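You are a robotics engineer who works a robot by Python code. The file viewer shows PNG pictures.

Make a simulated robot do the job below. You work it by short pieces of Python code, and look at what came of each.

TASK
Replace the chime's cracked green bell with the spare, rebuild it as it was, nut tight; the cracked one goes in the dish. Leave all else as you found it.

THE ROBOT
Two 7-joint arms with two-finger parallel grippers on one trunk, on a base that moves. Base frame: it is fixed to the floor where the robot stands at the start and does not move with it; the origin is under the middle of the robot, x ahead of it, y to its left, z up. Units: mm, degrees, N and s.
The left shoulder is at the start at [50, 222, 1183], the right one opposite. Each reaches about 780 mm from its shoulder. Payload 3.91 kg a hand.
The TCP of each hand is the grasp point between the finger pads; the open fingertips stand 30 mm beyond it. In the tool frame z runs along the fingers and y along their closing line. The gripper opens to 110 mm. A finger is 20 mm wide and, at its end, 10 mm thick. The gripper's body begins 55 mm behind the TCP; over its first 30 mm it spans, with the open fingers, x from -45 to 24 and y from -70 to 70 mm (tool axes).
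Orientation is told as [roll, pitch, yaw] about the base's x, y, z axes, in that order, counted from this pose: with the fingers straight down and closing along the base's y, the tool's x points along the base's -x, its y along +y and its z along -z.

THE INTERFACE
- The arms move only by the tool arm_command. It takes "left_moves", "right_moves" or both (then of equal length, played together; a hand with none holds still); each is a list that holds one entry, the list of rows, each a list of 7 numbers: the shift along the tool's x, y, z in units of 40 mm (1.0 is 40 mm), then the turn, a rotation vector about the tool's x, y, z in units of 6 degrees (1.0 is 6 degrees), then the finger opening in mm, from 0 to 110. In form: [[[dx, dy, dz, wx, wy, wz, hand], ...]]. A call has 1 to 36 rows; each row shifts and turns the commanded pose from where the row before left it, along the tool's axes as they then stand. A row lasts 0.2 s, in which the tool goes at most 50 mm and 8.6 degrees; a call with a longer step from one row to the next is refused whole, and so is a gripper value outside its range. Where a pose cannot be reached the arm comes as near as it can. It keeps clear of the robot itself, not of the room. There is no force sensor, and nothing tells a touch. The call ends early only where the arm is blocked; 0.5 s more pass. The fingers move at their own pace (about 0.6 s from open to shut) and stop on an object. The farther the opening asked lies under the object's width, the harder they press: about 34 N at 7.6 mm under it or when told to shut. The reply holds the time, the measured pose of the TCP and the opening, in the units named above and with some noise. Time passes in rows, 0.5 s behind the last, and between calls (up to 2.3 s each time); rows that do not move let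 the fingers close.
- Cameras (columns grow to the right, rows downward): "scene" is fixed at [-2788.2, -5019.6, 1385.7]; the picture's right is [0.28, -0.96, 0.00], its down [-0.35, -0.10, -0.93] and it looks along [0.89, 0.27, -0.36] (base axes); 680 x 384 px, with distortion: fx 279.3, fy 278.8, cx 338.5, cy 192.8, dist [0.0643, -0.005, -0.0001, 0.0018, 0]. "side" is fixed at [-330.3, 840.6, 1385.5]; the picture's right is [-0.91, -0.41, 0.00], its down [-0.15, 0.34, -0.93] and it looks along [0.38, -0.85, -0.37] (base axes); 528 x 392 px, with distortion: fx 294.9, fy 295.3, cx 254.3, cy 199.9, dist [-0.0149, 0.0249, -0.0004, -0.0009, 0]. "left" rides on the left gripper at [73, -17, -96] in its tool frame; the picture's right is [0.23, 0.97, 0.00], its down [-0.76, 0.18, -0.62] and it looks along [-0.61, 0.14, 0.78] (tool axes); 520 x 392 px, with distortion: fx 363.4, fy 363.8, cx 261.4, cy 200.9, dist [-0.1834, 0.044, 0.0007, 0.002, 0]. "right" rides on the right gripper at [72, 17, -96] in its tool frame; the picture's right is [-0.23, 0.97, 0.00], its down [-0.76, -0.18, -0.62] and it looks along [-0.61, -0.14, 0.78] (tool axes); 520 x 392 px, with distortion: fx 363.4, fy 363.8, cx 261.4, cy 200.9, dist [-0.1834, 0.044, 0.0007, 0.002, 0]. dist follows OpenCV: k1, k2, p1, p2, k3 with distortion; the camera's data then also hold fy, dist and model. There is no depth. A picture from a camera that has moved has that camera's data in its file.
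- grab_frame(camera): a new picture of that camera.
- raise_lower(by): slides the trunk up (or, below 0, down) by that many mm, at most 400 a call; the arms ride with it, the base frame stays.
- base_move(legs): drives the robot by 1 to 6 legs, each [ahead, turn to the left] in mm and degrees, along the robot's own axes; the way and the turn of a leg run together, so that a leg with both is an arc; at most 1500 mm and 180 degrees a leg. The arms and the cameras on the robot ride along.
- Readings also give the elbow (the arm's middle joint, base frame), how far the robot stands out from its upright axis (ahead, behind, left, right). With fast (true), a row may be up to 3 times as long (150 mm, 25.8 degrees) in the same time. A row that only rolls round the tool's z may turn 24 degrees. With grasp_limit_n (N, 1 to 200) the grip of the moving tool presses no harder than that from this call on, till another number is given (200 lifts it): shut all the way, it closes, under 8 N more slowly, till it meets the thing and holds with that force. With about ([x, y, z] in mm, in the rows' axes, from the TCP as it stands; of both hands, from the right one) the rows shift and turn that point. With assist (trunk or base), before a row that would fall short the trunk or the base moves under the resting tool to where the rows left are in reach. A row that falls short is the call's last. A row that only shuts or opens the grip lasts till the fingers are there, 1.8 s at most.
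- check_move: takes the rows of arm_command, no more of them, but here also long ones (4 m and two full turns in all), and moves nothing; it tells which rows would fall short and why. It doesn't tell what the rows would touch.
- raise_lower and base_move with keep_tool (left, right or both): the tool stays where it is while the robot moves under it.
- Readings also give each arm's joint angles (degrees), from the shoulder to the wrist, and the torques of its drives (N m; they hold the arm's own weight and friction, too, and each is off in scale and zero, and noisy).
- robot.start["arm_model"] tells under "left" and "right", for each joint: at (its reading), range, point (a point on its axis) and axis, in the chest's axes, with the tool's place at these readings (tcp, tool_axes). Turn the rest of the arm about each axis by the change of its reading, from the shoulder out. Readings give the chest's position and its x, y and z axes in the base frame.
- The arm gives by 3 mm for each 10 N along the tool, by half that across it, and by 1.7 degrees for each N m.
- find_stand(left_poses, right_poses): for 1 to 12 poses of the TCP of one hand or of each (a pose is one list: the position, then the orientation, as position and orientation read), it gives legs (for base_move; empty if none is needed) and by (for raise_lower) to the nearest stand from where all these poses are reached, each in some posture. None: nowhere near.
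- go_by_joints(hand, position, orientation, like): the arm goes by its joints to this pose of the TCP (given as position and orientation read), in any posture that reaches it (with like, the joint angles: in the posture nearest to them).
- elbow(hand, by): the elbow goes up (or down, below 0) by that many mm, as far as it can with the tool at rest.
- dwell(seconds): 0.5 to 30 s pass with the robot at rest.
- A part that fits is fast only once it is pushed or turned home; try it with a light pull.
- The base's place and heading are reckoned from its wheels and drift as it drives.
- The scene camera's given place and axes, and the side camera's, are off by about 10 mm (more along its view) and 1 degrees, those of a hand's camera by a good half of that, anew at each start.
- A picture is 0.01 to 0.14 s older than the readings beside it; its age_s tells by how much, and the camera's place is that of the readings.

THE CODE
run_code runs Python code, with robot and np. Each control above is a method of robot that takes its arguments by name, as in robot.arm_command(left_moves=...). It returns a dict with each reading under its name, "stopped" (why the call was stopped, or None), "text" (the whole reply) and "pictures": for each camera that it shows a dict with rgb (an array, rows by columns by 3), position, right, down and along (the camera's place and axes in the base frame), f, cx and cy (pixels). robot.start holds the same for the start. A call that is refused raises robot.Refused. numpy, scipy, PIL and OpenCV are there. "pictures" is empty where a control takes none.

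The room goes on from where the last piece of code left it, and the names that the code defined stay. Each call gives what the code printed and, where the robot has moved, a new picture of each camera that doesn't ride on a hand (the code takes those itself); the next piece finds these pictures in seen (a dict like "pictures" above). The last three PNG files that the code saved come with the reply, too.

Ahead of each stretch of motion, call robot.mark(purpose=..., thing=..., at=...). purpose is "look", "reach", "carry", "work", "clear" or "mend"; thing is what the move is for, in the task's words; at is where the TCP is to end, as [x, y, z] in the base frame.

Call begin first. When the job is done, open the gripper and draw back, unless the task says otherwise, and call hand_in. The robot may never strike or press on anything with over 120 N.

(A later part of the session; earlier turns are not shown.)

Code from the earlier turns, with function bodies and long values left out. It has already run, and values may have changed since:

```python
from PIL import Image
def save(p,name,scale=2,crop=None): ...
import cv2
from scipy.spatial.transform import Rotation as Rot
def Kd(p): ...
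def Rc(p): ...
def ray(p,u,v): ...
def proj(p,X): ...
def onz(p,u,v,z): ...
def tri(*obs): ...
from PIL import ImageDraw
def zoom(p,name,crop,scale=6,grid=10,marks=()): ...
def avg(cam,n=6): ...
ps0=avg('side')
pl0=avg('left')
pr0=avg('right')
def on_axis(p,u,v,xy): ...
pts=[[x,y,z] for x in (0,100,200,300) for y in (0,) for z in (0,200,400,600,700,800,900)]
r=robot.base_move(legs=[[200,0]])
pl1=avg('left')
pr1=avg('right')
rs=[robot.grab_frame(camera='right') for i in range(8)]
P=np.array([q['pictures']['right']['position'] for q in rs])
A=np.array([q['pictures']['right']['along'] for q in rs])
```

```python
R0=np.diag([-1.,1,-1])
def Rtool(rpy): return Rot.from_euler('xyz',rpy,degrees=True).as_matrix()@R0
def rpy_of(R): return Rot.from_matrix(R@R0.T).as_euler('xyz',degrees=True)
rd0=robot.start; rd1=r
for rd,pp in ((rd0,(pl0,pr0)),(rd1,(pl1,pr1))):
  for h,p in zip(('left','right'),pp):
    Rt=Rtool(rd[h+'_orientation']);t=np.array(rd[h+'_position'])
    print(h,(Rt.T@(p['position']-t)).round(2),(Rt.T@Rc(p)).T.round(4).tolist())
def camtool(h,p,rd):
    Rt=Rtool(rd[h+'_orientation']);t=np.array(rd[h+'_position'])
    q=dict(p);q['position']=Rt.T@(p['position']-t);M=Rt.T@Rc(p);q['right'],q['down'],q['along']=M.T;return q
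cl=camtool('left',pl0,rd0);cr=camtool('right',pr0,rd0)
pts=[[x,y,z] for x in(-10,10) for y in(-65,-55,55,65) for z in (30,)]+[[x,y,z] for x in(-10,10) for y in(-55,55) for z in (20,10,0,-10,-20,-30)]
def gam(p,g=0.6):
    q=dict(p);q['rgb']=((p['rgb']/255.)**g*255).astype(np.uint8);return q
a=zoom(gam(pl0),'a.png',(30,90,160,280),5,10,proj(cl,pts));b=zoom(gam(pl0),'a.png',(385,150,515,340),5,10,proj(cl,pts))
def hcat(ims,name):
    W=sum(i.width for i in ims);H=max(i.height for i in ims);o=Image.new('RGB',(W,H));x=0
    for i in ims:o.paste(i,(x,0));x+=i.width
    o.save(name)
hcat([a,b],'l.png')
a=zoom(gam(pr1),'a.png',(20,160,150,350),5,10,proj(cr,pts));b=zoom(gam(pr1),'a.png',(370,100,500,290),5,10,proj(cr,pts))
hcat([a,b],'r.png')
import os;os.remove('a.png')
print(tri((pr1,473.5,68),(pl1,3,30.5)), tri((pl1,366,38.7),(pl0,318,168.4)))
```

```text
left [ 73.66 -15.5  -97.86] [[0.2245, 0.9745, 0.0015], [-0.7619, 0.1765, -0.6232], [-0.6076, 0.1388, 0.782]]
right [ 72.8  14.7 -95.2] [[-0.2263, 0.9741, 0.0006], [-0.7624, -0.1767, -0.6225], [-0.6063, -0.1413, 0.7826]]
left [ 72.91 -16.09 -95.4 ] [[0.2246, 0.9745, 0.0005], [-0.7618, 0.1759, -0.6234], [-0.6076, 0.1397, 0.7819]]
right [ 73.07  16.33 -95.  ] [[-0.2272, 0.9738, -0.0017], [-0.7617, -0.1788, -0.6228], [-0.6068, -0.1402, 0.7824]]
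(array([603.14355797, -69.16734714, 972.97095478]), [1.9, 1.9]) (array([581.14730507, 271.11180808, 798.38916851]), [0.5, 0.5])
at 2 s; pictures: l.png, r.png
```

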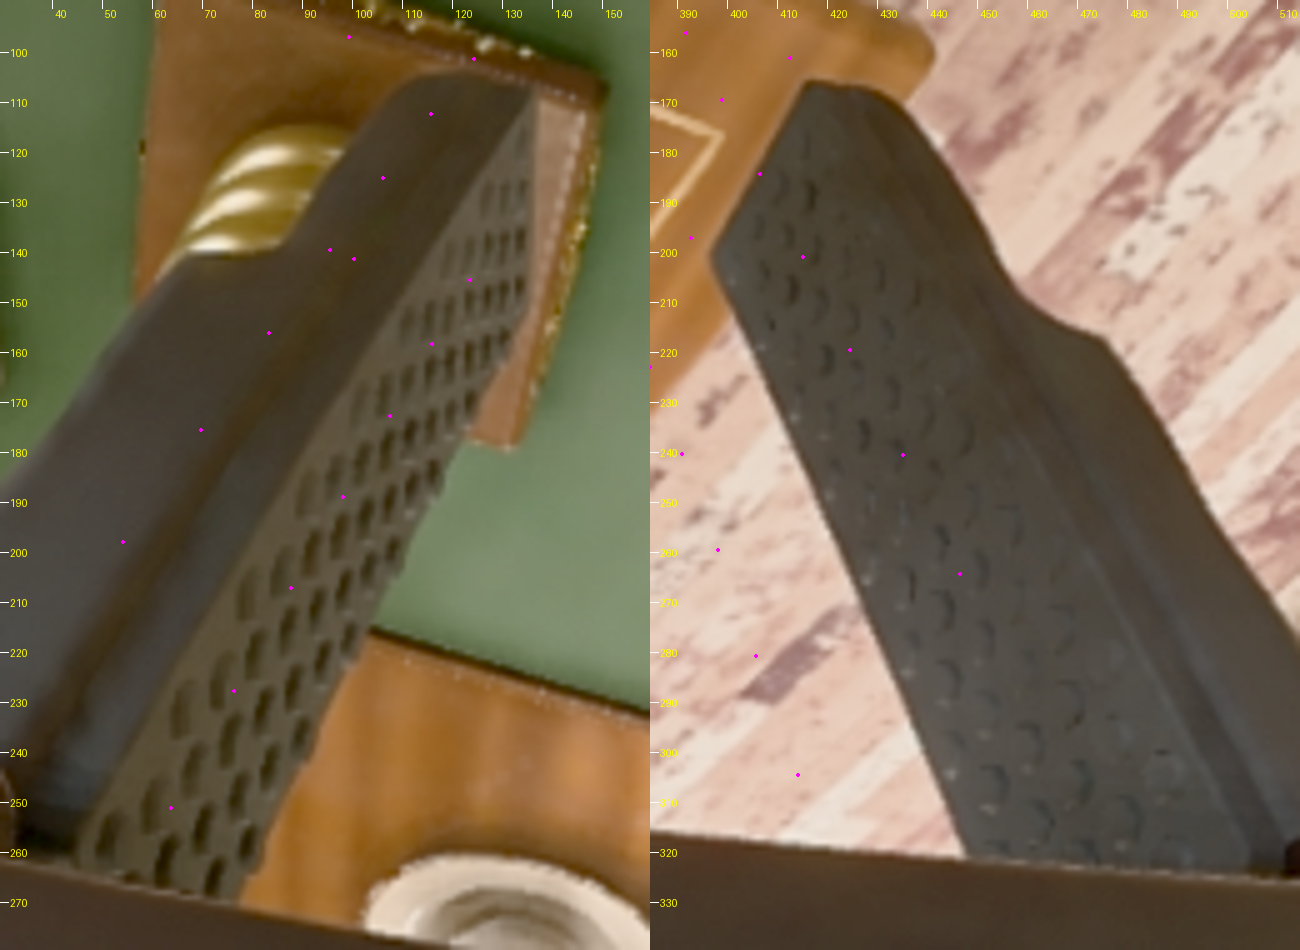

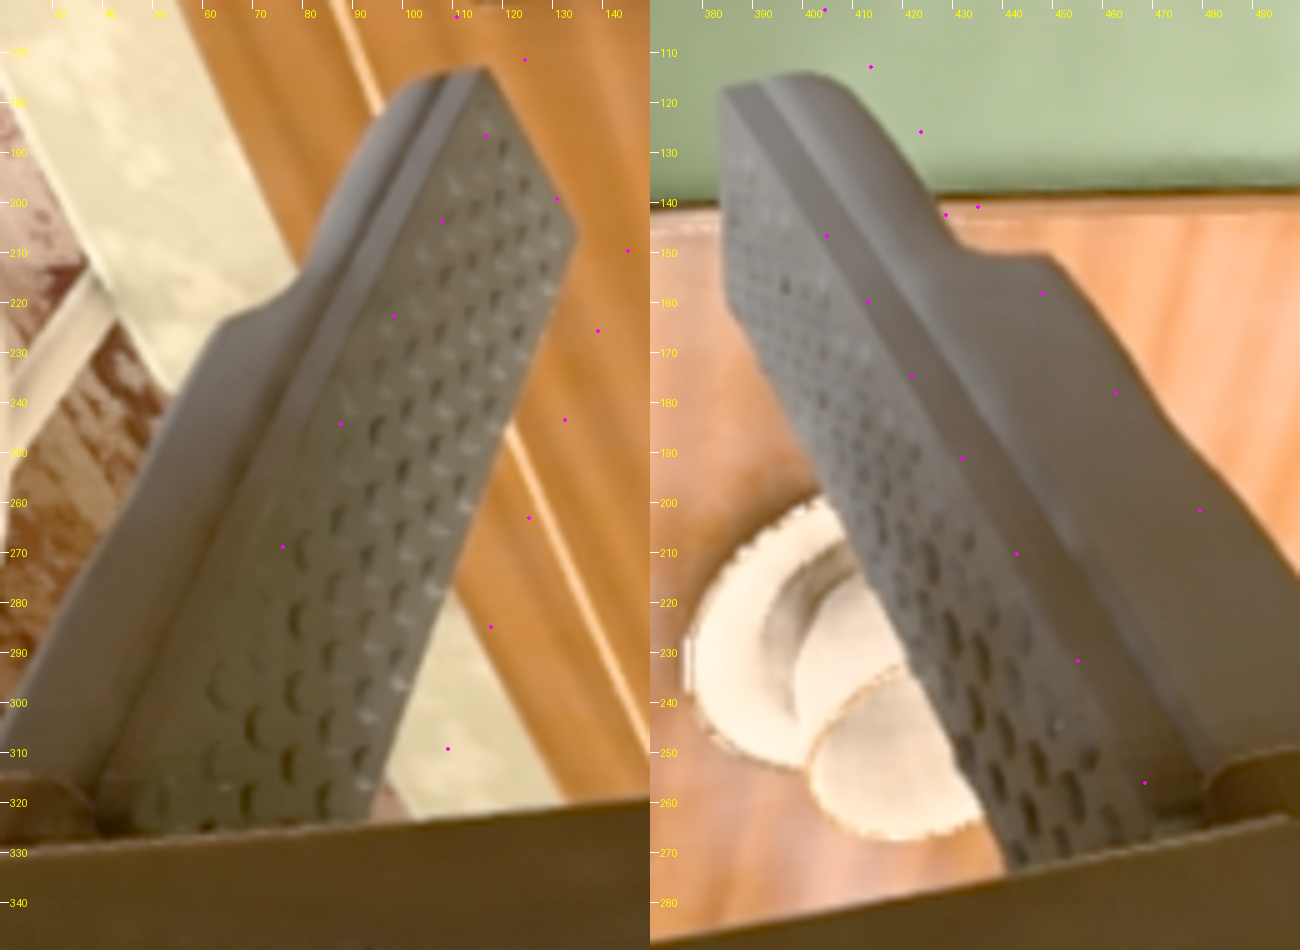

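```python
from scipy.optimize import least_squares
from scipy.ndimage import map_coordinates,gaussian_filter
def edge_pts(p,a,b,n=12,w=3.0,t0=.12,t1=.88):
    img=gaussian_filter(p['rgb'].astype(float),(0.6,0.6,0)); img=(img/255.)**1.0
    a=np.array(a,float);b=np.array(b,float);d=(b-a)/np.linalg.norm(b-a);nn=np.array([-d[1],d[0]]);out=[]
    s=np.arange(-w,w+.01,.1)
    for t in np.linspace(t0,t1,n):
        c=a+(b-a)*t;g=0
        for k in(-1,0,1):
            q=c+k*d+s[:,None]*nn
            g=g+np.stack([map_coordinates(img[...,ch],[q[:,1],q[:,0]],order=3,mode='nearest') for ch in range(3)],1)
        gr=np.linalg.norm(np.gradient(g,axis=0),axis=1);i=gr.argmax()
        if 2<i<len(s)-3: out.append(c+s[i]*nn)
    return np.array(out)
FE={'left':[],'right':[]}  # (kind, side, opening, pts)
for p in (pl1,):
    FE['left']+=[('tip',-1,110,edge_pts(p,(136.5,107.5),(135,152),8)),('-x',-1,110,edge_pts(p,(135,153),(78,270))),('+x',-1,110,edge_pts(p,(136.5,107.5),(45,258)))]
    FE['left']+=[('tip',1,110,edge_pts(p,(415.5,165.5),(396,201),8)),('-x',1,110,edge_pts(p,(396,201),(448,321)))]
for p in (pr1,):
    FE['right']+=[('tip',-1,110,edge_pts(p,(117,172.5),(135.5,206),8)),('-x',-1,110,edge_pts(p,(135.5,206),(93.5,323))),('+x',-1,110,edge_pts(p,(117,172.5),(47,320),t1=.5))]
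    FE['right']+=[('tip',1,110,edge_pts(p,(383.5,117),(384.5,160),8)),('-x',1,110,edge_pts(p,(384.5,160),(441,274))),('+x',1,110,edge_pts(p,(383.5,117),(470,262)))]
def nomR(s):
    M=np.array([[.2258*s,.9742,0],[-.7621,.1766*s,-.6229],[-.6068,.1406*s,.7823]]).T
    u,_,v=np.linalg.svd(M);return u@v
NOM={'left':(np.array([73,-16.6,-96.]),nomR(1)),'right':(np.array([72.5,16.6,-96.]),nomR(-1))}
def mount(h,m): return NOM[h][0]+m[:3], Rot.from_rotvec(np.radians(m[3:6])).as_matrix()@NOM[h][1]
def mkcam(pos,R,rgb=None):
    return dict(position=np.array(pos),right=R[:,0],down=R[:,1],along=R[:,2],f=363.4,fy=363.8,cx=261.4,cy=200.9,dist=pl0['dist'],rgb=rgb)
KK,DD=Kd(pl0)
def und(uv):
    x=cv2.undistortPointsIter(np.array(uv,float).reshape(-1,1,2),KK,DD,None,None,(3,100,1e-10))[:,0]
    return np.c_[x,np.ones(len(x))]
def fin_res(h,m,g):
    t,R=mount(h,m);res=[]
    hw,tap,zt=g
    for kind,s,op,pts in FE[h]:
        y=s*op/2
        if kind=='tip':A,B=[-10,y,zt],[10,y,zt]
        else:
            sg=1 if kind=='+x' else -1;A,B=[sg*hw,y,zt],[sg*(hw+tap),y,zt-60]
        n=np.cross(R.T@(np.array(A)-t),R.T@(np.array(B)-t));n/=np.linalg.norm(n[:2])
        res+=list(und(pts)@n*363)
    return np.array(res)
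def f(x): return np.r_[fin_res('left',x[:6],x[12:])/.6,fin_res('right',x[6:12],x[12:])/.6,x[:3]/4,x[3:6]/.6,x[6:9]/4,x[9:12]/.6,(x[12:]-[10,0,30])/[1,2,.7]]
so=least_squares(f,np.r_[np.zeros(12),10,0,30],loss='soft_l1');print(so.x.round(2))
print(np.sqrt(np.diag(np.linalg.inv(so.jac.T@so.jac))).round(2))
print(fin_res('left',so.x[:6],so.x[12:]).round(1),fin_res('right',so.x[6:12],so.x[12:]).round(1))
MT={'left':so.x[:6].copy(),'right':so.x[6:12].copy()};FG=so.x[12:].copy()
# arm model
AM=robot.start['arm_model']
def fk(h,q,chest=(199.5,.8,1183.5),all=False):
    m=AM[h];R=np.eye(3);t=np.zeros(3);P=[]
    for i in range(7):
        p=np.array(m['point'][i]);P.append(R@p+t+chest)
        Ri=Rot.from_rotvec(np.array(m['axis'][i])/np.linalg.norm(m['axis'][i])*np.radians(q[i]-m['at'][i])).as_matrix()
        t=R@(p-Ri@p)+t;R=R@Ri
    o=(R@np.array(m['tcp'])+t+chest,R@np.array(m['tool_axes']).T)
    return o+(np.array(P),) if all else o
def ik(h,pos,R,q0):
    rg=np.array(AM[h]['range']);q0=np.clip(q0,rg[:,0]+.1,rg[:,1]-.1)
    def f(q):
        p,Q=fk(h,q);return np.r_[p-pos,np.degrees(Rot.from_matrix(Q@R.T).as_rotvec())*5,(q-q0)*.01*np.array([1,1,1,1,1,1,.2])]
    s=least_squares(f,q0,bounds=(rg[:,0],rg[:,1]));return s.x.round(1),round(float(np.linalg.norm(s.fun[:6])),1)
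qL=np.array(r['left_joint angles']);qR=np.array(r['right_joint angles'])
for pos,y in (([603,-69,1000],0),([603,-69,1000],-45),([603,-69,910],0),([581,271,805],0),([575,150,810],0),([660,100,805],0)):
    print('L',pos,y,ik('left',np.array(pos),Rtool([0,0,y]),qL))
def Rtilt(yaw,tilt): # fingers lean toward heading yaw (camera below) for tilt>0
    return Rot.from_euler('z',yaw,degrees=True).as_matrix()@Rot.from_euler('y',-tilt,degrees=True).as_matrix()@R0
for pos,y,t in (([603,-69,900],0,35),([603,-69,900],45,35),([603,-69,900],80,35),([603,-69,900],-90,-35),([603,-69,900],-135,-35),([540,-200,990],60,45),([643,-262,800],45,35),([643,-262,800],0,35)):
    print('R',pos,y,t,ik('right',np.array(pos),Rtilt(y,t),qR))
```

```text
[-2.5  -7.47  6.44 -0.35 -0.21 -0.08  5.39  4.09  1.55 -0.87 -0.43 -0.45
  9.85 -0.12 29.85]
[0.47 0.61 0.77 0.14 0.24 0.23 0.41 0.57 0.78 0.12 0.22 0.21 0.13 0.2
 0.71]
[ 0.2 -0.3 -0.1  0.1  0.1  0.3 -0.1 -0.8  0.3 -0.4  0.5  0.4  0.4 -2.9
  0.5  0.2 -3.  -0.5  0.9  0.9 -0.3 -0.4 -0.2 -0.1 -0.2  0.3  0.   0.1
  0.1  0.  -2.9  0.1 -0.2 -0.  -0.1 -0.   0.2  0.1 -0.1  0.  -0.1 -0.1
 -0.1 -0.   0.  -0.1  0.   0.1  0.  -0.2  0.   0.1] [-0.1 -0.1 -0.   0.  -0.1  0.   0.1 -0.  -0.3  0.2  0.   0.2  0.  -0.1
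 -0.1  0.1 -0.  -0.1 -0.  -0.1  0.1  0.  -0.1 -0.  -0.  -0.1 -0.1  0.2
 -0.1 -0.1  0.1  0.1  0.1  0.2 -0.2 -0.3  0.  -0.1 -0.1  0.2 -0.1  0.2
  0.4 -0.  -0.1  0.1 -0.   0.3  0.1  0.9 -0.1 -0.4 -0.3 -0.4 -0.3 -0.2
 -0.1 -0.1 -0.1  0.7  4.4 -0.4 -0.4]
L [603, -69, 1000] 0 (array([ 96.9,   1.8, -96.8,  85.1, -82.5,  84.1, -97.6]), 0.0)
L [603, -69, 1000] -45 (array([  96.9,    1.8,  -96.8,   85.1,  -82.5,   84.1, -142.6]), 0.0)
L [603, -69, 910] 0 (array([  87.4,    0.6, -102.8,   82.7,  -91. ,   76.9,  -97.5]), 0.0)
L [581, 271, 805] 0 (array([  76.9,   57.4, -111. ,  106. , -107.4,   61.7, -125.7]), 0.0)
L [575, 150, 810] 0 (array([  76.6,   39.1, -110. ,  106.9, -109.7,   66.6, -106.2]), 0.0)
L [660, 100, 805] 0 (array([  76.9,   23.4, -107.4,   82. ,  -99.7,   66.3, -117.5]), 0.0)
R [603, -69, 900] 0 35 (array([  69.1,   30.6,  -96.7,  122.9, -149.5,   88.8,  -84. ]), 0.0)
R [603, -69, 900] 45 35 (array([  53. ,   45.1,  -76.3,  123.2, -137.1,   62.4, -146.5]), 0.0)
R [603, -69, 900] 80 35 (array([ 112.4,   27.4, -147. ,  115.2,  -99.1,    5.5, -172. ]), 17.0)
R [603, -69, 900] -90 -35 (array([ 52.1,  43.4, -67.3, 107.5, -97. ,  63.8, -36.2]), 0.0)
R [603, -69, 900] -135 -35 (array([  51.4,   44.9,  -74.6,  123.2, -137.2,   63.2,   32.5]), 0.0)
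R [540, -200, 990] 60 45 (array([ 127.9,   80. , -147. ,  141.3, -109.4,   29.4, -172. ]), 31.3)
R [643, -262, 800] 45 35 (array([  89.9,   58. , -137.7,   99.9, -107.6,    8.2, -172. ]), 0.0)
R [643, -262, 800] 0 35 (array([  46.9,   60.3,  -84.5,  110.5, -159. ,   52.8, -105.9]), 0.0)
at 2 s; pictures: none, as the robot has not moved
```

```python
def tiles(items,name,half=12,scale=10,cols=5,g=0.8):
    ims=[]
    for lab,p,u,v in items:
        x0=int(round(u))-half;y0=int(round(v))-half
        im=zoom(gam(p,g),'/tmp/t.png',(x0,y0,x0+2*half+1,y0+2*half+1),scale,5,[(u,v)])
        ImageDraw.Draw(im).text((40,im.height-14),lab,fill=(0,255,255));ims.append(im)
    w=ims[0].width+4;rows=(len(ims)+cols-1)//cols;o=Image.new('RGB',(w*cols,w*rows))
    for i,im in enumerate(ims):o.paste(im,((i%cols)*w,(i//cols)*w))
    o.save(name)
V={'l0':pl0,'r0':pr0,'l1':pl1,'r1':pr1}
OB=[('spare','l0',318,168.4),('spare','l1',366,38.7),('stA','l0',233.2,153.3),('stA','l1',262.7,18.2),('stB','l0',241.3,156.3),('stB','l1',272.4,22.3),
('matFL','l0',289,269),('matFL','l1',319.5,191),('inlay','l0',398.5,176.3),('inlay','l1',455.8,64.3),('baseFL','l0',130,178.5),('baseFL','l1',133.8,54.3),
('baseFR','r0',346.5,196),('baseFR','r1',328.5,65),('matFR','r0',171,250.5),('matFR','r1',118.5,155.5),('nut','l1',3,30.5),('nut','r1',473.7,68),
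('baseNL','l0',146,111.5),('baseNL','r0',441,119.5),('baseNR','l0',64,87),('baseNR','r0',353.5,121.5),('matNL','l0',376,141),('matNL','l1',434,9)]
tiles([(n+' '+v,V[v],a,b) for n,v,a,b in OB],'t.png',cols=6,scale=8)
```

```text
at 2 s; pictures: t.png, t.png
```

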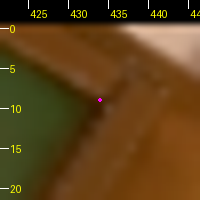

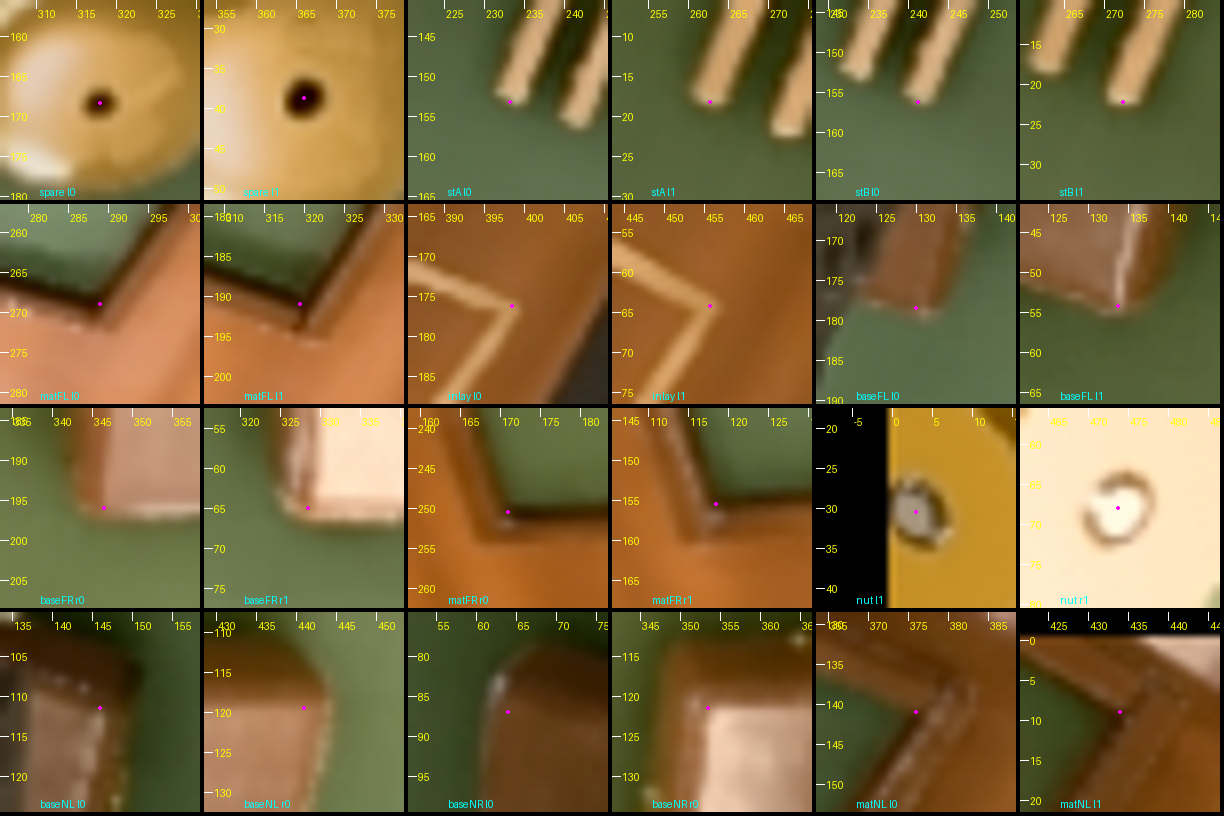

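```python
_z=zoom
def zoom(p,name,crop,scale=6,grid=10,marks=()):
    return _z(p,name if name else '/tmp/_t.bmp',crop,scale,grid,marks)
def tiles(items,name,half=12,scale=10,cols=5,g=0.8):
    ims=[]
    for lab,p,u,v in items:
        x0=int(round(u))-half;y0=int(round(v))-half
        im=zoom(gam(p,g),None,(x0,y0,x0+2*half+1,y0+2*half+1),scale,5,[(u,v)])
        ImageDraw.Draw(im).text((40,im.height-14),lab,fill=(0,255,255));ims.append(im)
    w=ims[0].width+4;rows=(len(ims)+cols-1)//cols;o=Image.new('RGB',(w*cols,w*rows))
    for i,im in enumerate(ims):o.paste(im,((i%cols)*w,(i//cols)*w))
    o.save(name)
def tool_from_pic(h,p):
    Rt=Rc(p)@NOM[h][1].T;return np.array(p['position'])-Rt@NOM[h][0],Rt
def fuse(h,p,rd):
    t1,R1=tool_from_pic(h,p);t2=np.array(rd[h+'_position']);R2=Rtool(rd[h+'_orientation'])
    return (t1+t2)/2,Rot.from_matrix([R1,R2]).mean().as_matrix()
VW={}
for n,h,p,rd in(('l0','left',pl0,rd0),('r0','right',pr0,rd0),('l1','left',pl1,rd1),('r1','right',pr1,rd1)):
    t,R=fuse(h,p,rd);VW[n]=dict(h=h,t=t,R=R,p=p,old=n[1]=='0');print(n,tool_from_pic(h,p)[0].round(1),rpy_of(tool_from_pic(h,p)[1]).round(2),rd[h+'_position'],rd[h+'_orientation'])
def camv(v,m=None,d=np.zeros(6),od=np.zeros(3)):
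    h=v['h'];tm,Rm=mount(h,MT[h] if m is None else m)
    t=v['t']+d[:3];R=Rot.from_rotvec(np.radians(d[3:])).as_matrix()@v['R']
    if v.get('old'):
        Q=Rot.from_euler('z',od[2],degrees=True).as_matrix();t=Q@t+[od[0],od[1],0];R=Q@R
    return mkcam(t+R@tm,R@Rm,v['p']['rgb'])
INH=[] # (hand, name, u, v): points fixed in the tool, unused for now
def BA(show=True,sp=.5,sr=.1):
    global MT,FG,PT,OD
    vn=list(VW);pn=sorted({o[0] for o in OB if sum(q[0]==o[0] for q in OB)>1})
    X0=[tri(*[(camv(VW[o[1]]),o[2],o[3]) for o in OB if o[0]==n])[0] for n in pn]
    U={i:und([o[2:4]])[0] for i,o in enumerate(OB)}
    def f(x):
        m={'left':x[:6],'right':x[6:12]};g=x[12:15];od=x[15:18];D=x[18:18+6*len(vn)].reshape(-1,6);X=x[18+6*len(vn):].reshape(-1,3)
        C={n:camv(VW[n],m[VW[n]['h']],D[i],od) for i,n in enumerate(vn)};res=[]
        for i,o in enumerate(OB):
            if o[0] in pn:
                c=C[o[1]];Y=X[pn.index(o[0])]-c['position'];z=Y@c['along']
                s=o[4] if len(o)>4 else .5
                res+=[(Y@c['right']/z-U[i][0])*363/s,(Y@c['down']/z-U[i][1])*363/s]
        f.n=len(res)
        return np.r_[res,fin_res('left',m['left'],g)/.8,fin_res('right',m['right'],g)/.8,x[:3]/5,x[3:6]/.6,x[6:9]/5,x[9:12]/.6,(g-[10,0,30])/[1,2,.4],od/[4,2,.4],(D/([sp]*3+[sr]*3)).ravel()]
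    so=least_squares(f,np.r_[MT['left'],MT['right'],FG,np.zeros(3+6*len(vn)),np.ravel(X0)],loss='soft_l1')
    x=so.x;sd=np.sqrt(np.diag(np.linalg.inv(so.jac.T@so.jac)))
    MT={'left':x[:6].copy(),'right':x[6:12].copy()};FG=x[12:15].copy();OD=x[15:18].copy()
    X=x[18+6*len(vn):].reshape(-1,3);S=sd[18+6*len(vn):].reshape(-1,3);PT=dict(zip(pn,X))
    for i,n in enumerate(vn): VW[n]['d']=x[18+6*i:24+6*i];VW[n]['c']=camv(VW[n],None,VW[n]['d'],OD)
    if show:
        print('mounts',x[:18].round(2),'\nsd',sd[:18].round(2))
        for n,a,s in zip(pn,X,S):print(n,a.round(1),s.round(1))
        rr=f(x)[:f.n].reshape(-1,2);oo=[o for o in OB if o[0] in pn]
        print('big res',[(o[0],o[1],q.round(1).tolist()) for o,q in zip(oo,rr) if abs(q).max()>1.3])
        print('view d',{n:VW[n]['d'].round(2).tolist() for n in vn})
BA()
```

```text
l0 [ 380.   137.3 1157.4] [ 0.02 -0.14  0.03] [380.6, 136.4, 1155.5] [0.1, -0.1, 0.1]
r0 [ 377.9 -214.  1110. ] [-0.03  0.03 -0.03] [378.3, -212.0, 1110.8] [0.0, 0.0, 0.0]
l1 [ 578.9  138.5 1156.2] [-0.02 -0.05  0.33] [578.7, 138.1, 1156.7] [0.0, 0.0, 0.4]
r1 [ 577.3 -210.3 1109.4] [ 0.1  -0.02  0.01] [577.9, -210.1, 1110.4] [0.0, 0.0, 0.1]
mounts [-2.71 -7.19  6.25 -0.32  0.04  0.06  5.35  4.22  1.67 -0.84 -0.42 -0.41
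  9.85 -0.13 29.96  0.    0.22 -0.05] 
sd [0.46 0.63 0.51 0.16 0.22 0.23 0.45 0.62 0.54 0.14 0.23 0.23 0.15 0.25
 0.4  4.   1.7  0.17]
baseFL [669.4 -13.8 785.4] [ 4.   3.3 10.2]
baseFR [ 648.4 -135.3  787. ] [3.7 1.8 9.2]
baseNL [552.7   4.7 779.2] [4.6 1.2 3.6]
baseNR [ 533.5 -114.8  780.1] [4.7 1.2 3.7]
inlay [583.4 411.5 765.9] [ 3.1  6.9 10.9]
matFL [833.3 291.9 773.4] [ 8.7  5.  11.7]
matFR [ 714.6 -440.1  768.3] [ 5.8  6.3 10.5]
matNL [525.3 340.9 778.2] [ 2.2  5.1 10.4]
nut [598.1 -64.2 981.1] [1.  0.8 1.4]
spare [583.5 266.1 792.3] [ 2.6  3.6 10. ]
stA [594.  138.3 778.7] [ 2.6  1.5 10.2]
stB [595.9 151.  779.7] [ 2.6  1.6 10.2]
big res [('baseNR', 'l0', [0.3, -1.5]), ('baseNR', 'r0', [0.1, 1.6])]
view d {'l0': [-0.03, 0.04, -0.12, 0.03, 0.04, -0.04], 'r0': [0.03, -0.02, -0.08, -0.0, 0.01, 0.02], 'l1': [-0.1, -0.03, 0.07, -0.01, -0.0, -0.0], 'r1': [0.1, 0.01, 0.14, -0.01, -0.02, -0.01]}
at 2 s; pictures: none, as the robot has not moved
```

```python
from scipy.spatial.transform import Slerp
CMD={'left':[np.array([578.8,138.3,1156.4]),Rtool([0,0,.25])],'right':[np.array([577.6,-210.2,1109.9]),Rtool([0,0,.2])]}
GR={'left':110.,'right':110.}
def Rz(a): return Rot.from_euler('z',a,degrees=True).as_matrix()
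def Rdown(yaw): return Rz(yaw)@R0
def ease(n):
    t=np.arange(1,n+1)/n; return .5*t+.5*(3*t**2-2*t**3)
def path(h,wps,vl=35.,va=6.5,n=None,blend=0.,start=None,easy=True):
    # wps: list of (pos,R,grip); returns poses per row. corners rounded by blend mm
    p0,Ra=start if start else CMD[h];g=GR[h]
    P=[p0];Q=[Ra];G=[g]
    for w in wps:
        P.append(np.array(w[0],float) if w[0] is not None else P[-1]);Q.append(w[1] if w[1] is not None else Q[-1]);G.append(w[2] if len(w)>2 and w[2] is not None else G[-1])
    P=np.array(P);Rs=Rot.from_matrix(Q)
    c=[max(np.linalg.norm(P[i+1]-P[i])/vl,np.degrees((Rs[i].inv()*Rs[i+1]).magnitude())/va,1e-3) for i in range(len(wps))]
    T=np.r_[0,np.cumsum(c)]
    if n is None:n=max(1,int(np.ceil(T[-1]-1e-6)))
    s=(ease(n) if easy else np.arange(1,n+1)/n)*T[-1];s[-1]=T[-1]
    sl=Slerp(T,Rs);out=[]
    def pos(x): return np.array([np.interp(x,T,P[:,k]) for k in range(3)])
    for x in s:
        b=min(blend/vl,x,T[-1]-x)
        pp=np.mean([pos(x+e) for e in np.linspace(-b,b,9)],0)
        out.append((pp,sl([min(x,T[-1])])[0].as_matrix(),float(np.interp(x,T,G))))
    return out
def rows_of(h,poses,start=None):
    p,R=start if start else CMD[h];rows=[]
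    for q,Q,g in poses:
        rows.append([float(a) for a in list(R.T@(q-p)/40)+list(np.degrees(Rot.from_matrix(R.T@Q).as_rotvec())/6)+[g]]);p,R=q,Q
    return rows
LOG=[]
def run(left=None,right=None,quiet=False,**kw):
    global last
    d={'left':left,'right':right};n=max(len(v) for v in d.values() if v)
    for h in d:
        if d[h]: d[h]=list(d[h])+[d[h][-1]]*(n-len(d[h]))
    for i in range(0,n,36):
        a={h+'_moves':[rows_of(h,d[h][i:i+36])] for h in d if d[h]}
        last=robot.arm_command(**a,**kw)
        if last['stopped']:
            print('STOPPED',last['text']);raise RuntimeError('stopped')
        for h in d:
            if d[h]: q=d[h][i:i+36][-1];CMD[h]=[q[0].copy(),q[1].copy()];GR[h]=q[2]
    LOG.append((last,{h:[CMD[h][0].copy(),CMD[h][1].copy()] for h in CMD}))
    if not quiet: rep()
    return last
def rep():
    for h in CMD:
        e=np.degrees(Rot.from_matrix(Rtool(last[h+'_orientation'])@CMD[h][1].T).as_rotvec())
        print(h,'cmd',CMD[h][0].round(1),rpy_of(CMD[h][1]).round(1),'err',(np.array(last[h+'_position'])-CMD[h][0]).round(1),e.round(2),'w',last[h+'_width'],'\n   q',last[h+'_joint angles'],'tq',last[h+'_joint torques'])
def chk(left=None,right=None):
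    d={'left':left,'right':right};n=max(len(v) for v in d.values() if v)
    a={h+'_moves':[rows_of(h,list(d[h])+[d[h][-1]]*(n-len(d[h])))] for h in d if d[h]}
    return robot.check_move(**a)['text']
AX=np.array([598.1,-64.2])
for hd,tl in((40,40),(50,40),(60,40),(50,30),(70,30)):
    u=np.array([np.cos(np.radians(hd)),np.sin(np.radians(hd))]);pos=np.r_[AX-120*u,975]
    print(hd,tl,pos.round(),ik('right',pos,Rtilt(hd,tl),qR),chk(right=path('right',[(pos,Rtilt(hd,tl))])))
```

```text
40 40 [ 506. -141.  975.] (array([  75.6,   70.6,  -94.9,  144. , -131.1,   51. , -136.9]), 40.0) right hand would fall short: row 6, 7, 8, 9 (row 6: joint 4 at its end (1 is at the shoulder); short by 17.0 mm and 6.0 degrees; the last pose is in reach with the trunk moved by -250.0 mm; with assist the robot looks for a place from which the rows are in reach)
50 40 [ 521. -156.  975.] (array([  67.7,   77.9,  -85. ,  144. , -119.7,   45.9, -157.7]), 12.4) right hand would fall short: row 8, 9, 10 (row 8: joint 4 at its end (1 is at the shoulder); short by 17.0 mm and 7.0 degrees; the last pose is in reach with the trunk moved by 50.0 mm; with assist the robot looks for a place from which the rows are in reach)
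60 40 [ 538. -168.  975.] (array([ 126.9,   72.2, -147. ,  139.5, -105.3,   28.3, -172. ]), 2.3) every row is in reach
50 30 [ 521. -156.  975.] (array([  65.1,   71.1,  -75.8,  144. , -113.9,   63.1, -155.6]), 3.5) right hand would fall short: row 9 (row 9: joint 4 at its end (1 is at the shoulder); short by 11.0 mm and 4.0 degrees; the last pose is in reach with the trunk moved by 50.0 mm; with assist the robot looks for a place from which the rows are in reach)
70 30 [ 557. -177.  975.] (array([ 128.7,   56.6, -147. ,  135.6,  -99.9,   30.8, -172. ]), 33.7) right hand would fall short: row 9, 10, 11, 12 (row 9: joint 7 at its end (1 is at the shoulder); short by 3.0 mm and 2.0 degrees; another posture of the arm reaches the last pose; with assist the robot looks for a place from which the rows are in reach)
at 2 s; pictures: scene, side
```

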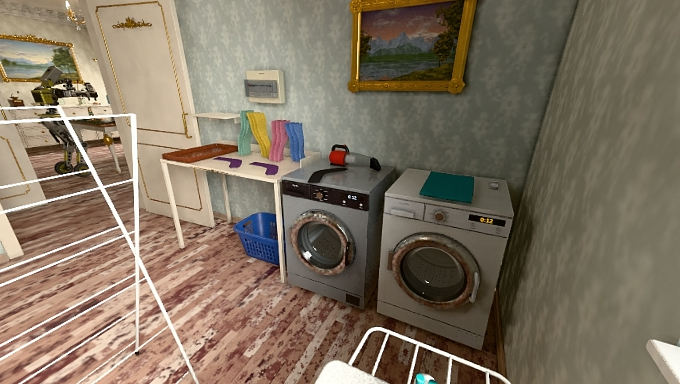

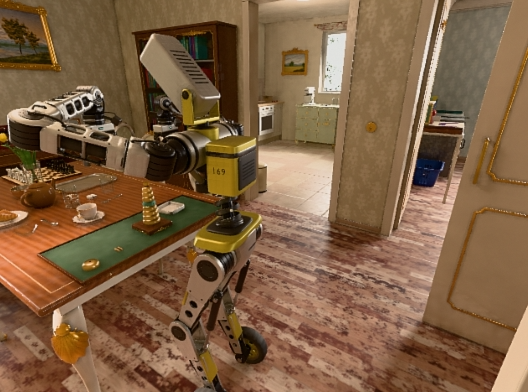

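```python
def cam_at(h,pos,R):
    tm,Rm=mount(h,MT[h]);return mkcam(pos+R@tm,R@Rm)
rg=np.array(AM['right']['range'])
def cost(q,zc):
    p,R,P=fk('right',q,all=True);c=cam_at('right',p,R)
    Y=(np.array([[*AX,1025],[*AX,980],[*AX,870]])-c['position'])@Rc(c);uv=Y[:,:2]/Y[:,2:]*363+[261,201]
    hinge=lambda x:np.maximum(x,0)
    tips=np.array([p+R@[0,s*60,30] for s in(-1,1)]);d=np.linalg.norm(tips[:,:2]-AX,axis=1).min()
    return np.r_[hinge(uv[:,1]-295)*.5,hinge(25-uv[:,1])*.5,hinge(abs(uv[:,0]-262)-70)*.5,(c['position'][2]-zc)*.1,hinge(105-d),(np.linalg.norm(c['position'][:2]-AX)-230)*.1,hinge(q-rg[:,1]+12),hinge(rg[:,0]+12-q),(q-qR)*.03,R[2,1]*10,hinge(1000-P[3,2])*.2]
for zc in(990,1020):
  for q0 in (qR,[67,77,-85,130,-119,45,-150],[120,70,-135,130,-105,30,-160]):
    s=least_squares(cost,np.array(q0,float),args=(zc,));p,R,P=fk('right',s.x,all=True);c=cam_at('right',p,R)
    print(round(s.cost,1),s.x.round(),p.round(),rpy_of(R).round(),'z',R[:,2].round(2),'cam',c['position'].round(),'elbow',P[3].round(),proj(c,[[*AX,1025],[*AX,980],[*AX,870]]).round().tolist())
```

```text
29.9 [  24.   61.  -27.  134.  -92.   71. -161.] [ 529. -144.  992.] [ 31. -28.  27.] z [ 0.12  0.64 -0.76] cam [ 443. -223. 1037.] elbow [ 328. -478. 1052.] [[332.0, 294.0], [288.0, 235.0], [201.0, 119.0]]
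38.3 [  61.   80.  -81.  139. -101.   35. -161.] [ 528. -147.  973.] [ 27. -40.  27.] z [ 0.3   0.67 -0.68] cam [ 433. -223.  995.] elbow [ 315. -511. 1152.] [[332.0, 295.0], [295.0, 232.0], [214.0, 94.0]]
34.7 [ 100.   87. -135.  134. -145.    3. -160.] [ 559. -195.  960.] [-19. -61.  73.] z [ 0.57  0.69 -0.46] cam [ 477. -284.  931.] elbow [ 279. -518. 1174.] [[332.0, 257.0], [332.0, 196.0], [329.0, 33.0]]
16.7 [  58.   69.  -59.  134.  -89.   66. -161.] [ 535. -153. 1002.] [ 21. -26.  36.] z [ 0.12  0.53 -0.84] cam [ 453. -230. 1054.] elbow [ 357. -494. 1128.] [[332.0, 294.0], [297.0, 231.0], [230.0, 112.0]]
16.7 [  58.   69.  -59.  134.  -89.   66. -161.] [ 535. -153. 1002.] [ 21. -26.  36.] z [ 0.12  0.53 -0.84] cam [ 453. -230. 1054.] elbow [ 357. -494. 1128.] [[332.0, 294.0], [297.0, 231.0], [230.0, 112.0]]
16.7 [  58.   69.  -59.  134.  -89.   66. -161.] [ 535. -153. 1002.] [ 21. -26.  36.] z [ 0.12  0.53 -0.84] cam [ 453. -230. 1054.] elbow [ 357. -494. 1128.] [[332.0, 294.0], [297.0, 231.0], [230.0, 112.0]]
at 2 s; pictures: none, as the robot has not moved
```

```python
WR=(np.array([533,-160,975.]),Rtool([27,-38,27]))
pr_=path('right',[(WR[0],WR[1],110)],n=10)
pl_=path('left',[([560,-5,1085],Rdown(-15),80)],n=10)
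t=chk(left=pl_,right=pr_);print(t)
def snap(n,h,k=4):
    p=avg(h,k);t,R=fuse(h,p,last)
    VW[n]=dict(h=h,t=t,R=R,p=p,cmd=[CMD[h][0].copy(),CMD[h][1].copy()],w=last[h+'_width']);VW[n]['c']=camv(VW[n]);return VW[n]['c']
if 'short' not in t:
    robot.mark(purpose='reach',thing='the nut',at=[598,-64,1001])
    run(left=pl_,right=pr_)
    a=snap('l2','left');b=snap('r2','right');save(a,'l.png');save(b,'r.png')
```

```text
every row is in reach
left cmd [ 560.   -5. 1085.] [  0.   0. -15.] err [ 0.4 -1.3 -1.6] [ 0.   0.  -0.1] w 80.1 
   q [105.7, 14.8, -89.7, 102.6, -74.1, 90.9, -107.3] tq [11.96, 1.04, 5.49, -1.5, -0.01, 0.01, -0.03]
right cmd [ 533. -160.  975.] [ 27. -38.  27.] err [ 1.2 -1.3  1.4] [-0.02  0.21  0.16] w 110.1 
   q [54.3, 81.0, -71.4, 137.4, -94.5, 38.3, -165.8] tq [6.68, 3.82, 5.11, 1.45, 0.11, -0.57, -0.09]
at 5 s; pictures: scene, side, l.png, r.png
```

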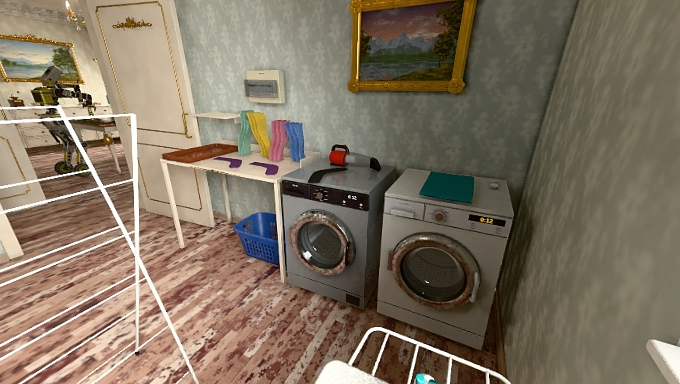

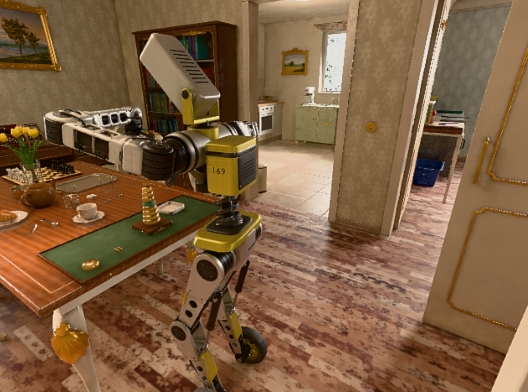

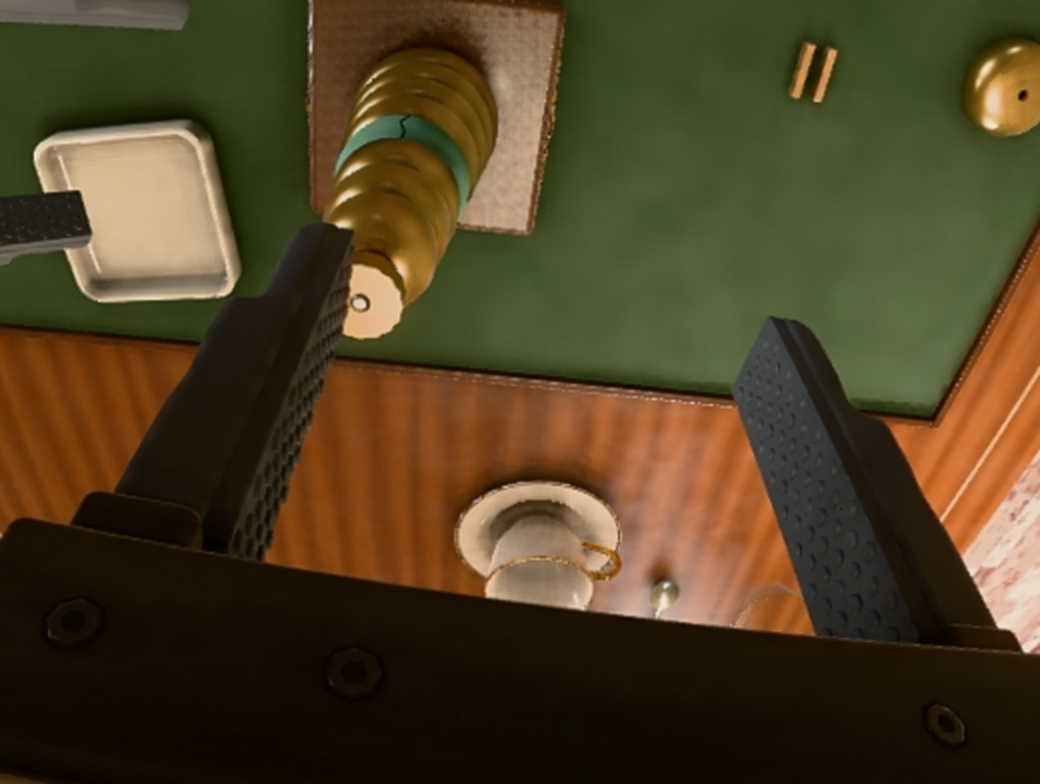

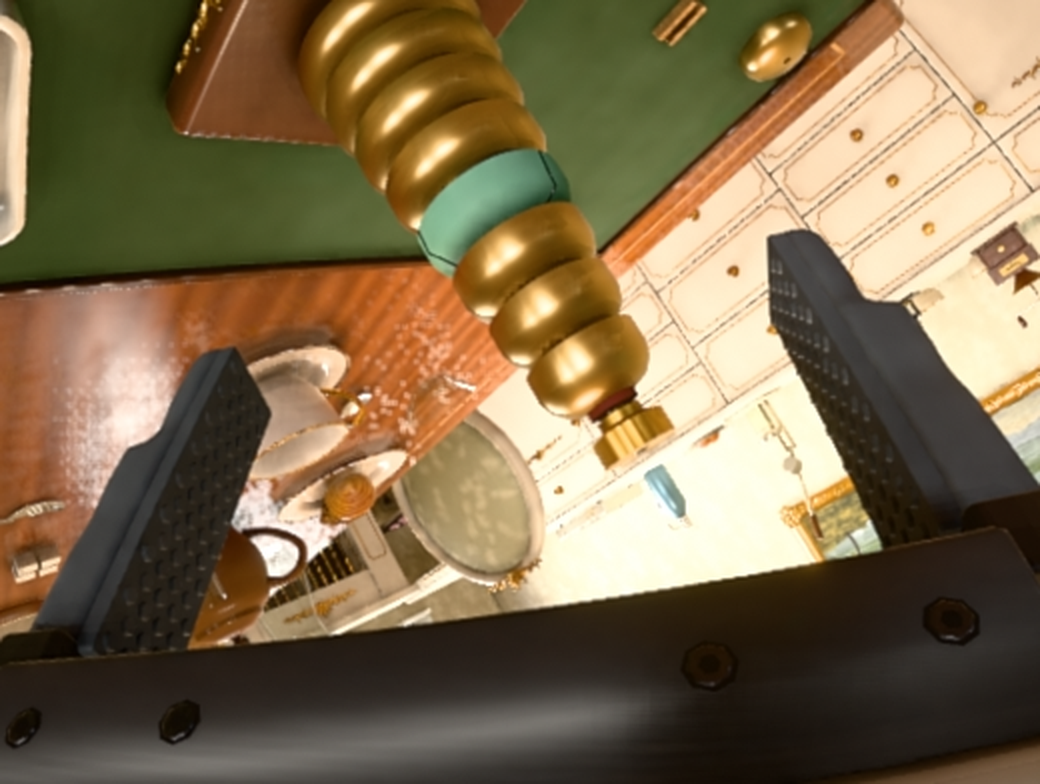

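```python
def plane_view(c,name,O,ex,ey,xr,yr,s=6,grid=10,marks=(),g=1.0,lines=False):
    O,ex,ey=map(lambda a:np.array(a,float),(O,ex,ey))
    xs=np.arange(xr[0],xr[1],1/s);ys=np.arange(yr[1],yr[0],-1/s)
    X=O+xs[None,:,None]*ex+ys[:,None,None]*ey
    Y=(X-c['position'])@Rc(c);x=Y[...,0]/Y[...,2];y=Y[...,1]/Y[...,2];K,d=Kd(c);r2=x*x+y*y
    k=1+d[0]*r2+d[1]*r2*r2
    u=K[0,0]*(x*k+2*d[2]*x*y+d[3]*(r2+2*x*x))+K[0,2];v=K[1,1]*(y*k+d[2]*(r2+2*y*y)+2*d[3]*x*y)+K[1,2]
    a=cv2.remap(gam(c,g)['rgb'],u.astype(np.float32),v.astype(np.float32),cv2.INTER_CUBIC)
    im=Image.fromarray(a);D=ImageDraw.Draw(im)
    if grid:
      for t in np.arange(np.ceil(xr[0]/grid)*grid,xr[1],grid):
        X_=(t-xr[0])*s;D.line([(X_,0),(X_,im.height if lines else 8)],fill=(0,255,255));D.text((X_+2,8),'%g'%t,fill=(0,0,255) if a[10:20].mean()>150 else (255,255,0))
      for t in np.arange(np.ceil(yr[0]/grid)*grid,yr[1],grid):
        Y_=(yr[1]-t)*s;D.line([(0,Y_),(im.width if lines else 8,Y_)],fill=(0,255,255));D.text((10,Y_-5),'%g'%t,fill=(0,0,255) if a[int(min(Y_,a.shape[0]-1)),10:30].mean()>150 else (255,255,0))
    for m in marks:
        X_=(m[0]-xr[0])*s;Y_=(yr[1]-m[1])*s;D.ellipse([X_-1.5,Y_-1.5,X_+1.5,Y_+1.5],fill=(255,0,255))
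    if name: im.save(name)
    return im
def side_view(c,name,zr,w=45,s=6,xy=None,**k):
    xy=AX if xy is None else xy
    d=np.r_[xy-c['position'][:2],0];d/=np.linalg.norm(d);ex=np.cross(d,[0,0,1.])
    return plane_view(c,name,[*xy,0],ex,[0,0,1],(-w,w),zr,s,**k)
def top_view(c,name,z,xy=None,w=30,s=10,**k):
    # picture: right = base +x, up = base +y
    xy=AX if xy is None else xy
    return plane_view(c,name,[0,0,z],[1,0,0],[0,1,0],(xy[0]-w,xy[0]+w),(xy[1]-w,xy[1]+w),s,**k)
print(b['position'])
i1=side_view(b,None,(860,1000),45,7,marks=[(0,z) for z in range(860,1000,5)])
i2=side_view(b,None,(935,995),30,14,grid=5,marks=[(0,z) for z in range(860,1000,5)])
hcat([i1,i2],'s.png')
hcat([top_view(VW[n]['c'],None,981.1,w=20,s=10,grid=5,marks=[AX]) for n in('l1','r1','l2')],'t.png')
for n in PT:
    print(n,proj(a,PT[n]).round(1),proj(b,PT[n]).round(1))
```

```text
[ 439.56749602 -236.93947038 1002.10234517]
baseFL [[262.8 115.8]] [[203.   73.2]]
baseFR [[156.6 104.9]] [[89.1 64.4]]
baseNL [[277.2   9.3]] [[270.7 -27.7]]
baseNR [[158.5  -2.1]] [[151.9 -78. ]]
inlay [[603.5  46.6]] [[423.3  28.3]]
matFL [[466.2 208.9]] [[300.6 126.4]]
matFR [[-25.8 159.9]] [[-4733.9    38.7]]
matNL [[582.3  -6.1]] [[438.2   1.4]]
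nut [[180.1 150.4]] [[317.9 222. ]]
spare [[512.9  47. ]] [[394.8  31.7]]
stA [[399.6  48.1]] [[332.4  21.3]]
stB [[410.7  50.3]] [[338.   24.1]]
at 5 s; pictures: s.png, t.png
```

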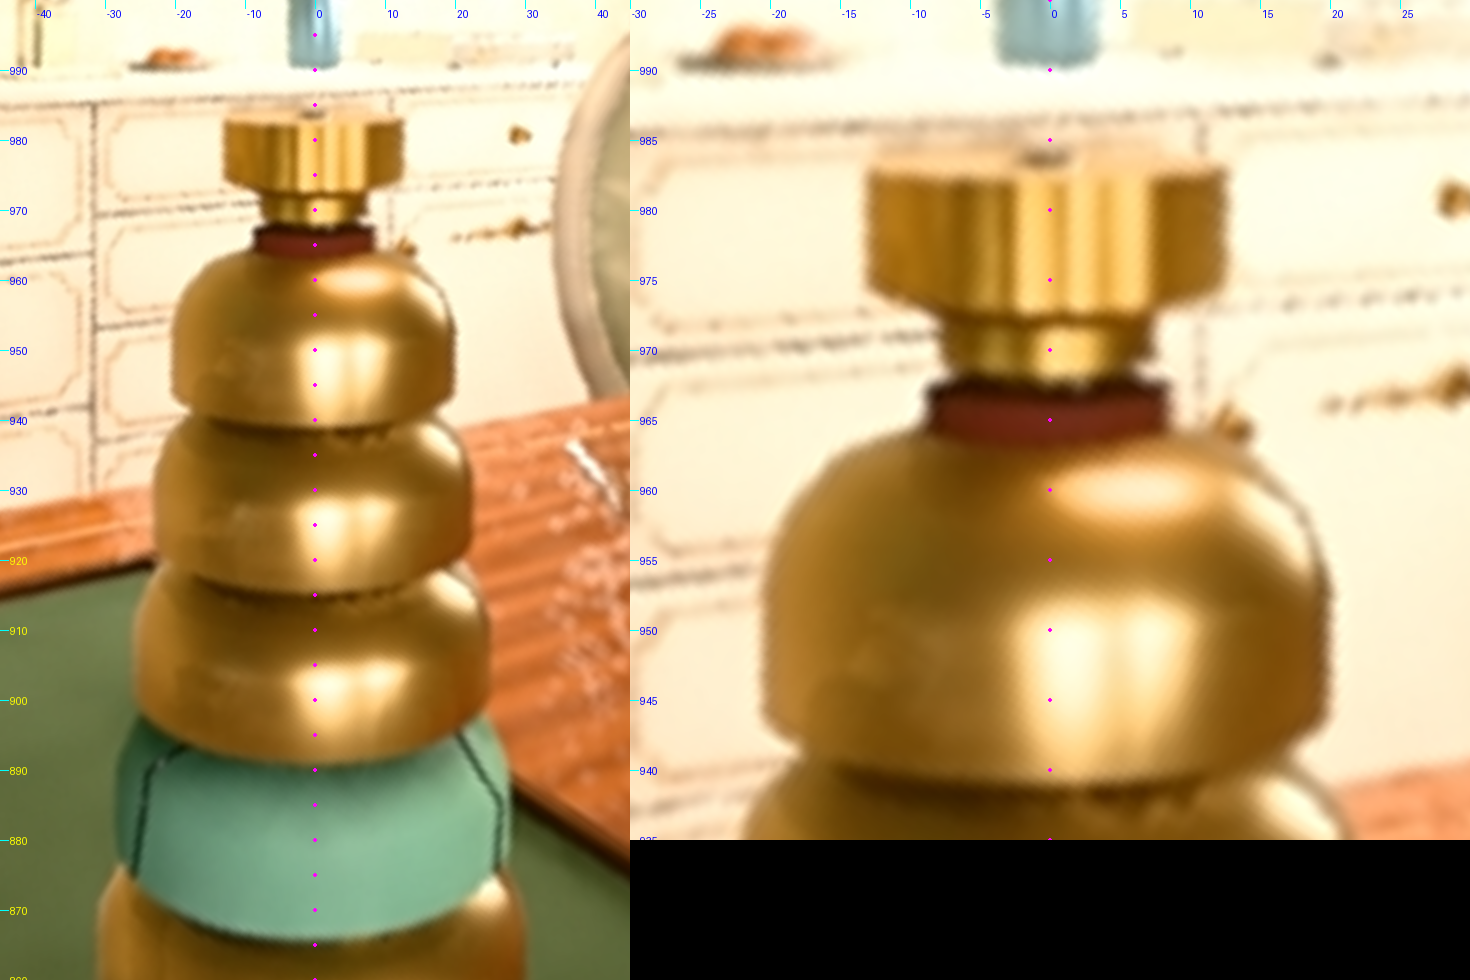

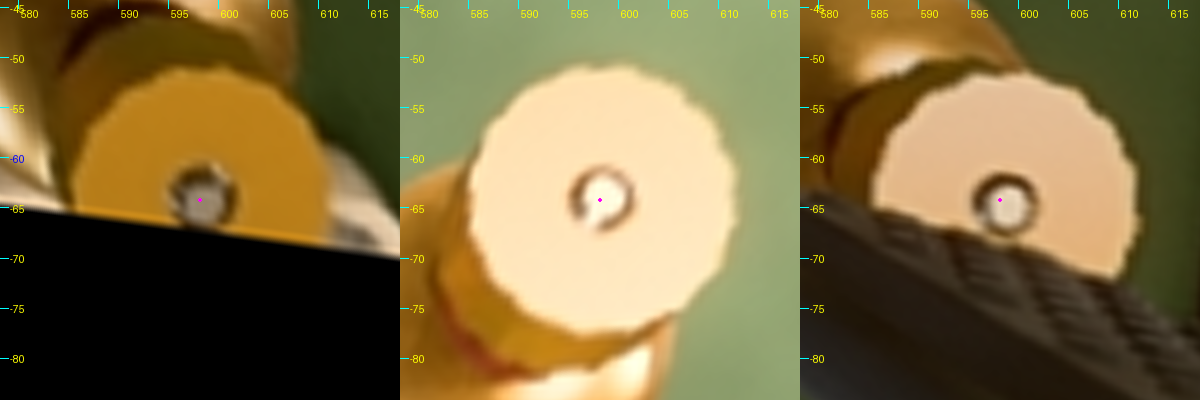

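```python
nl=proj(a,[598.8,-64.8,981.1])[0];nr=proj(b,[AX[0]-.2,AX[1]+.2,983.6])[0];print(nl,nr)
new=[('nut','l2',*nl),('nut','r2',*nr),('spare','l2',511.3,47.5),('spare','r2',393.7,30.7),('stA','l2',397.7,48.6),('stB','l2',409,50.3),('baseFL','l2',262.8,115.5),('baseFR','r2',91,64.5),('matFL','l2',466.2,208.9),('baseNL','l2',277.2,6),('matFL','r2',300.6,126.4),('inlay','r2',423.3,25)]
tiles([(n+' '+v,VW[v]['p'],x,y) for n,v,x,y in new],'t.png',cols=6,scale=8)
hcat([zoom(a,None,(385,10,430,60),14,5),zoom(b,None,(315,0,365,35),14,5)],'s.png')
```

```text
[179.37120767 151.35361766] [320.2809857  225.02378478]
at 5 s; pictures: t.png, s.png
```

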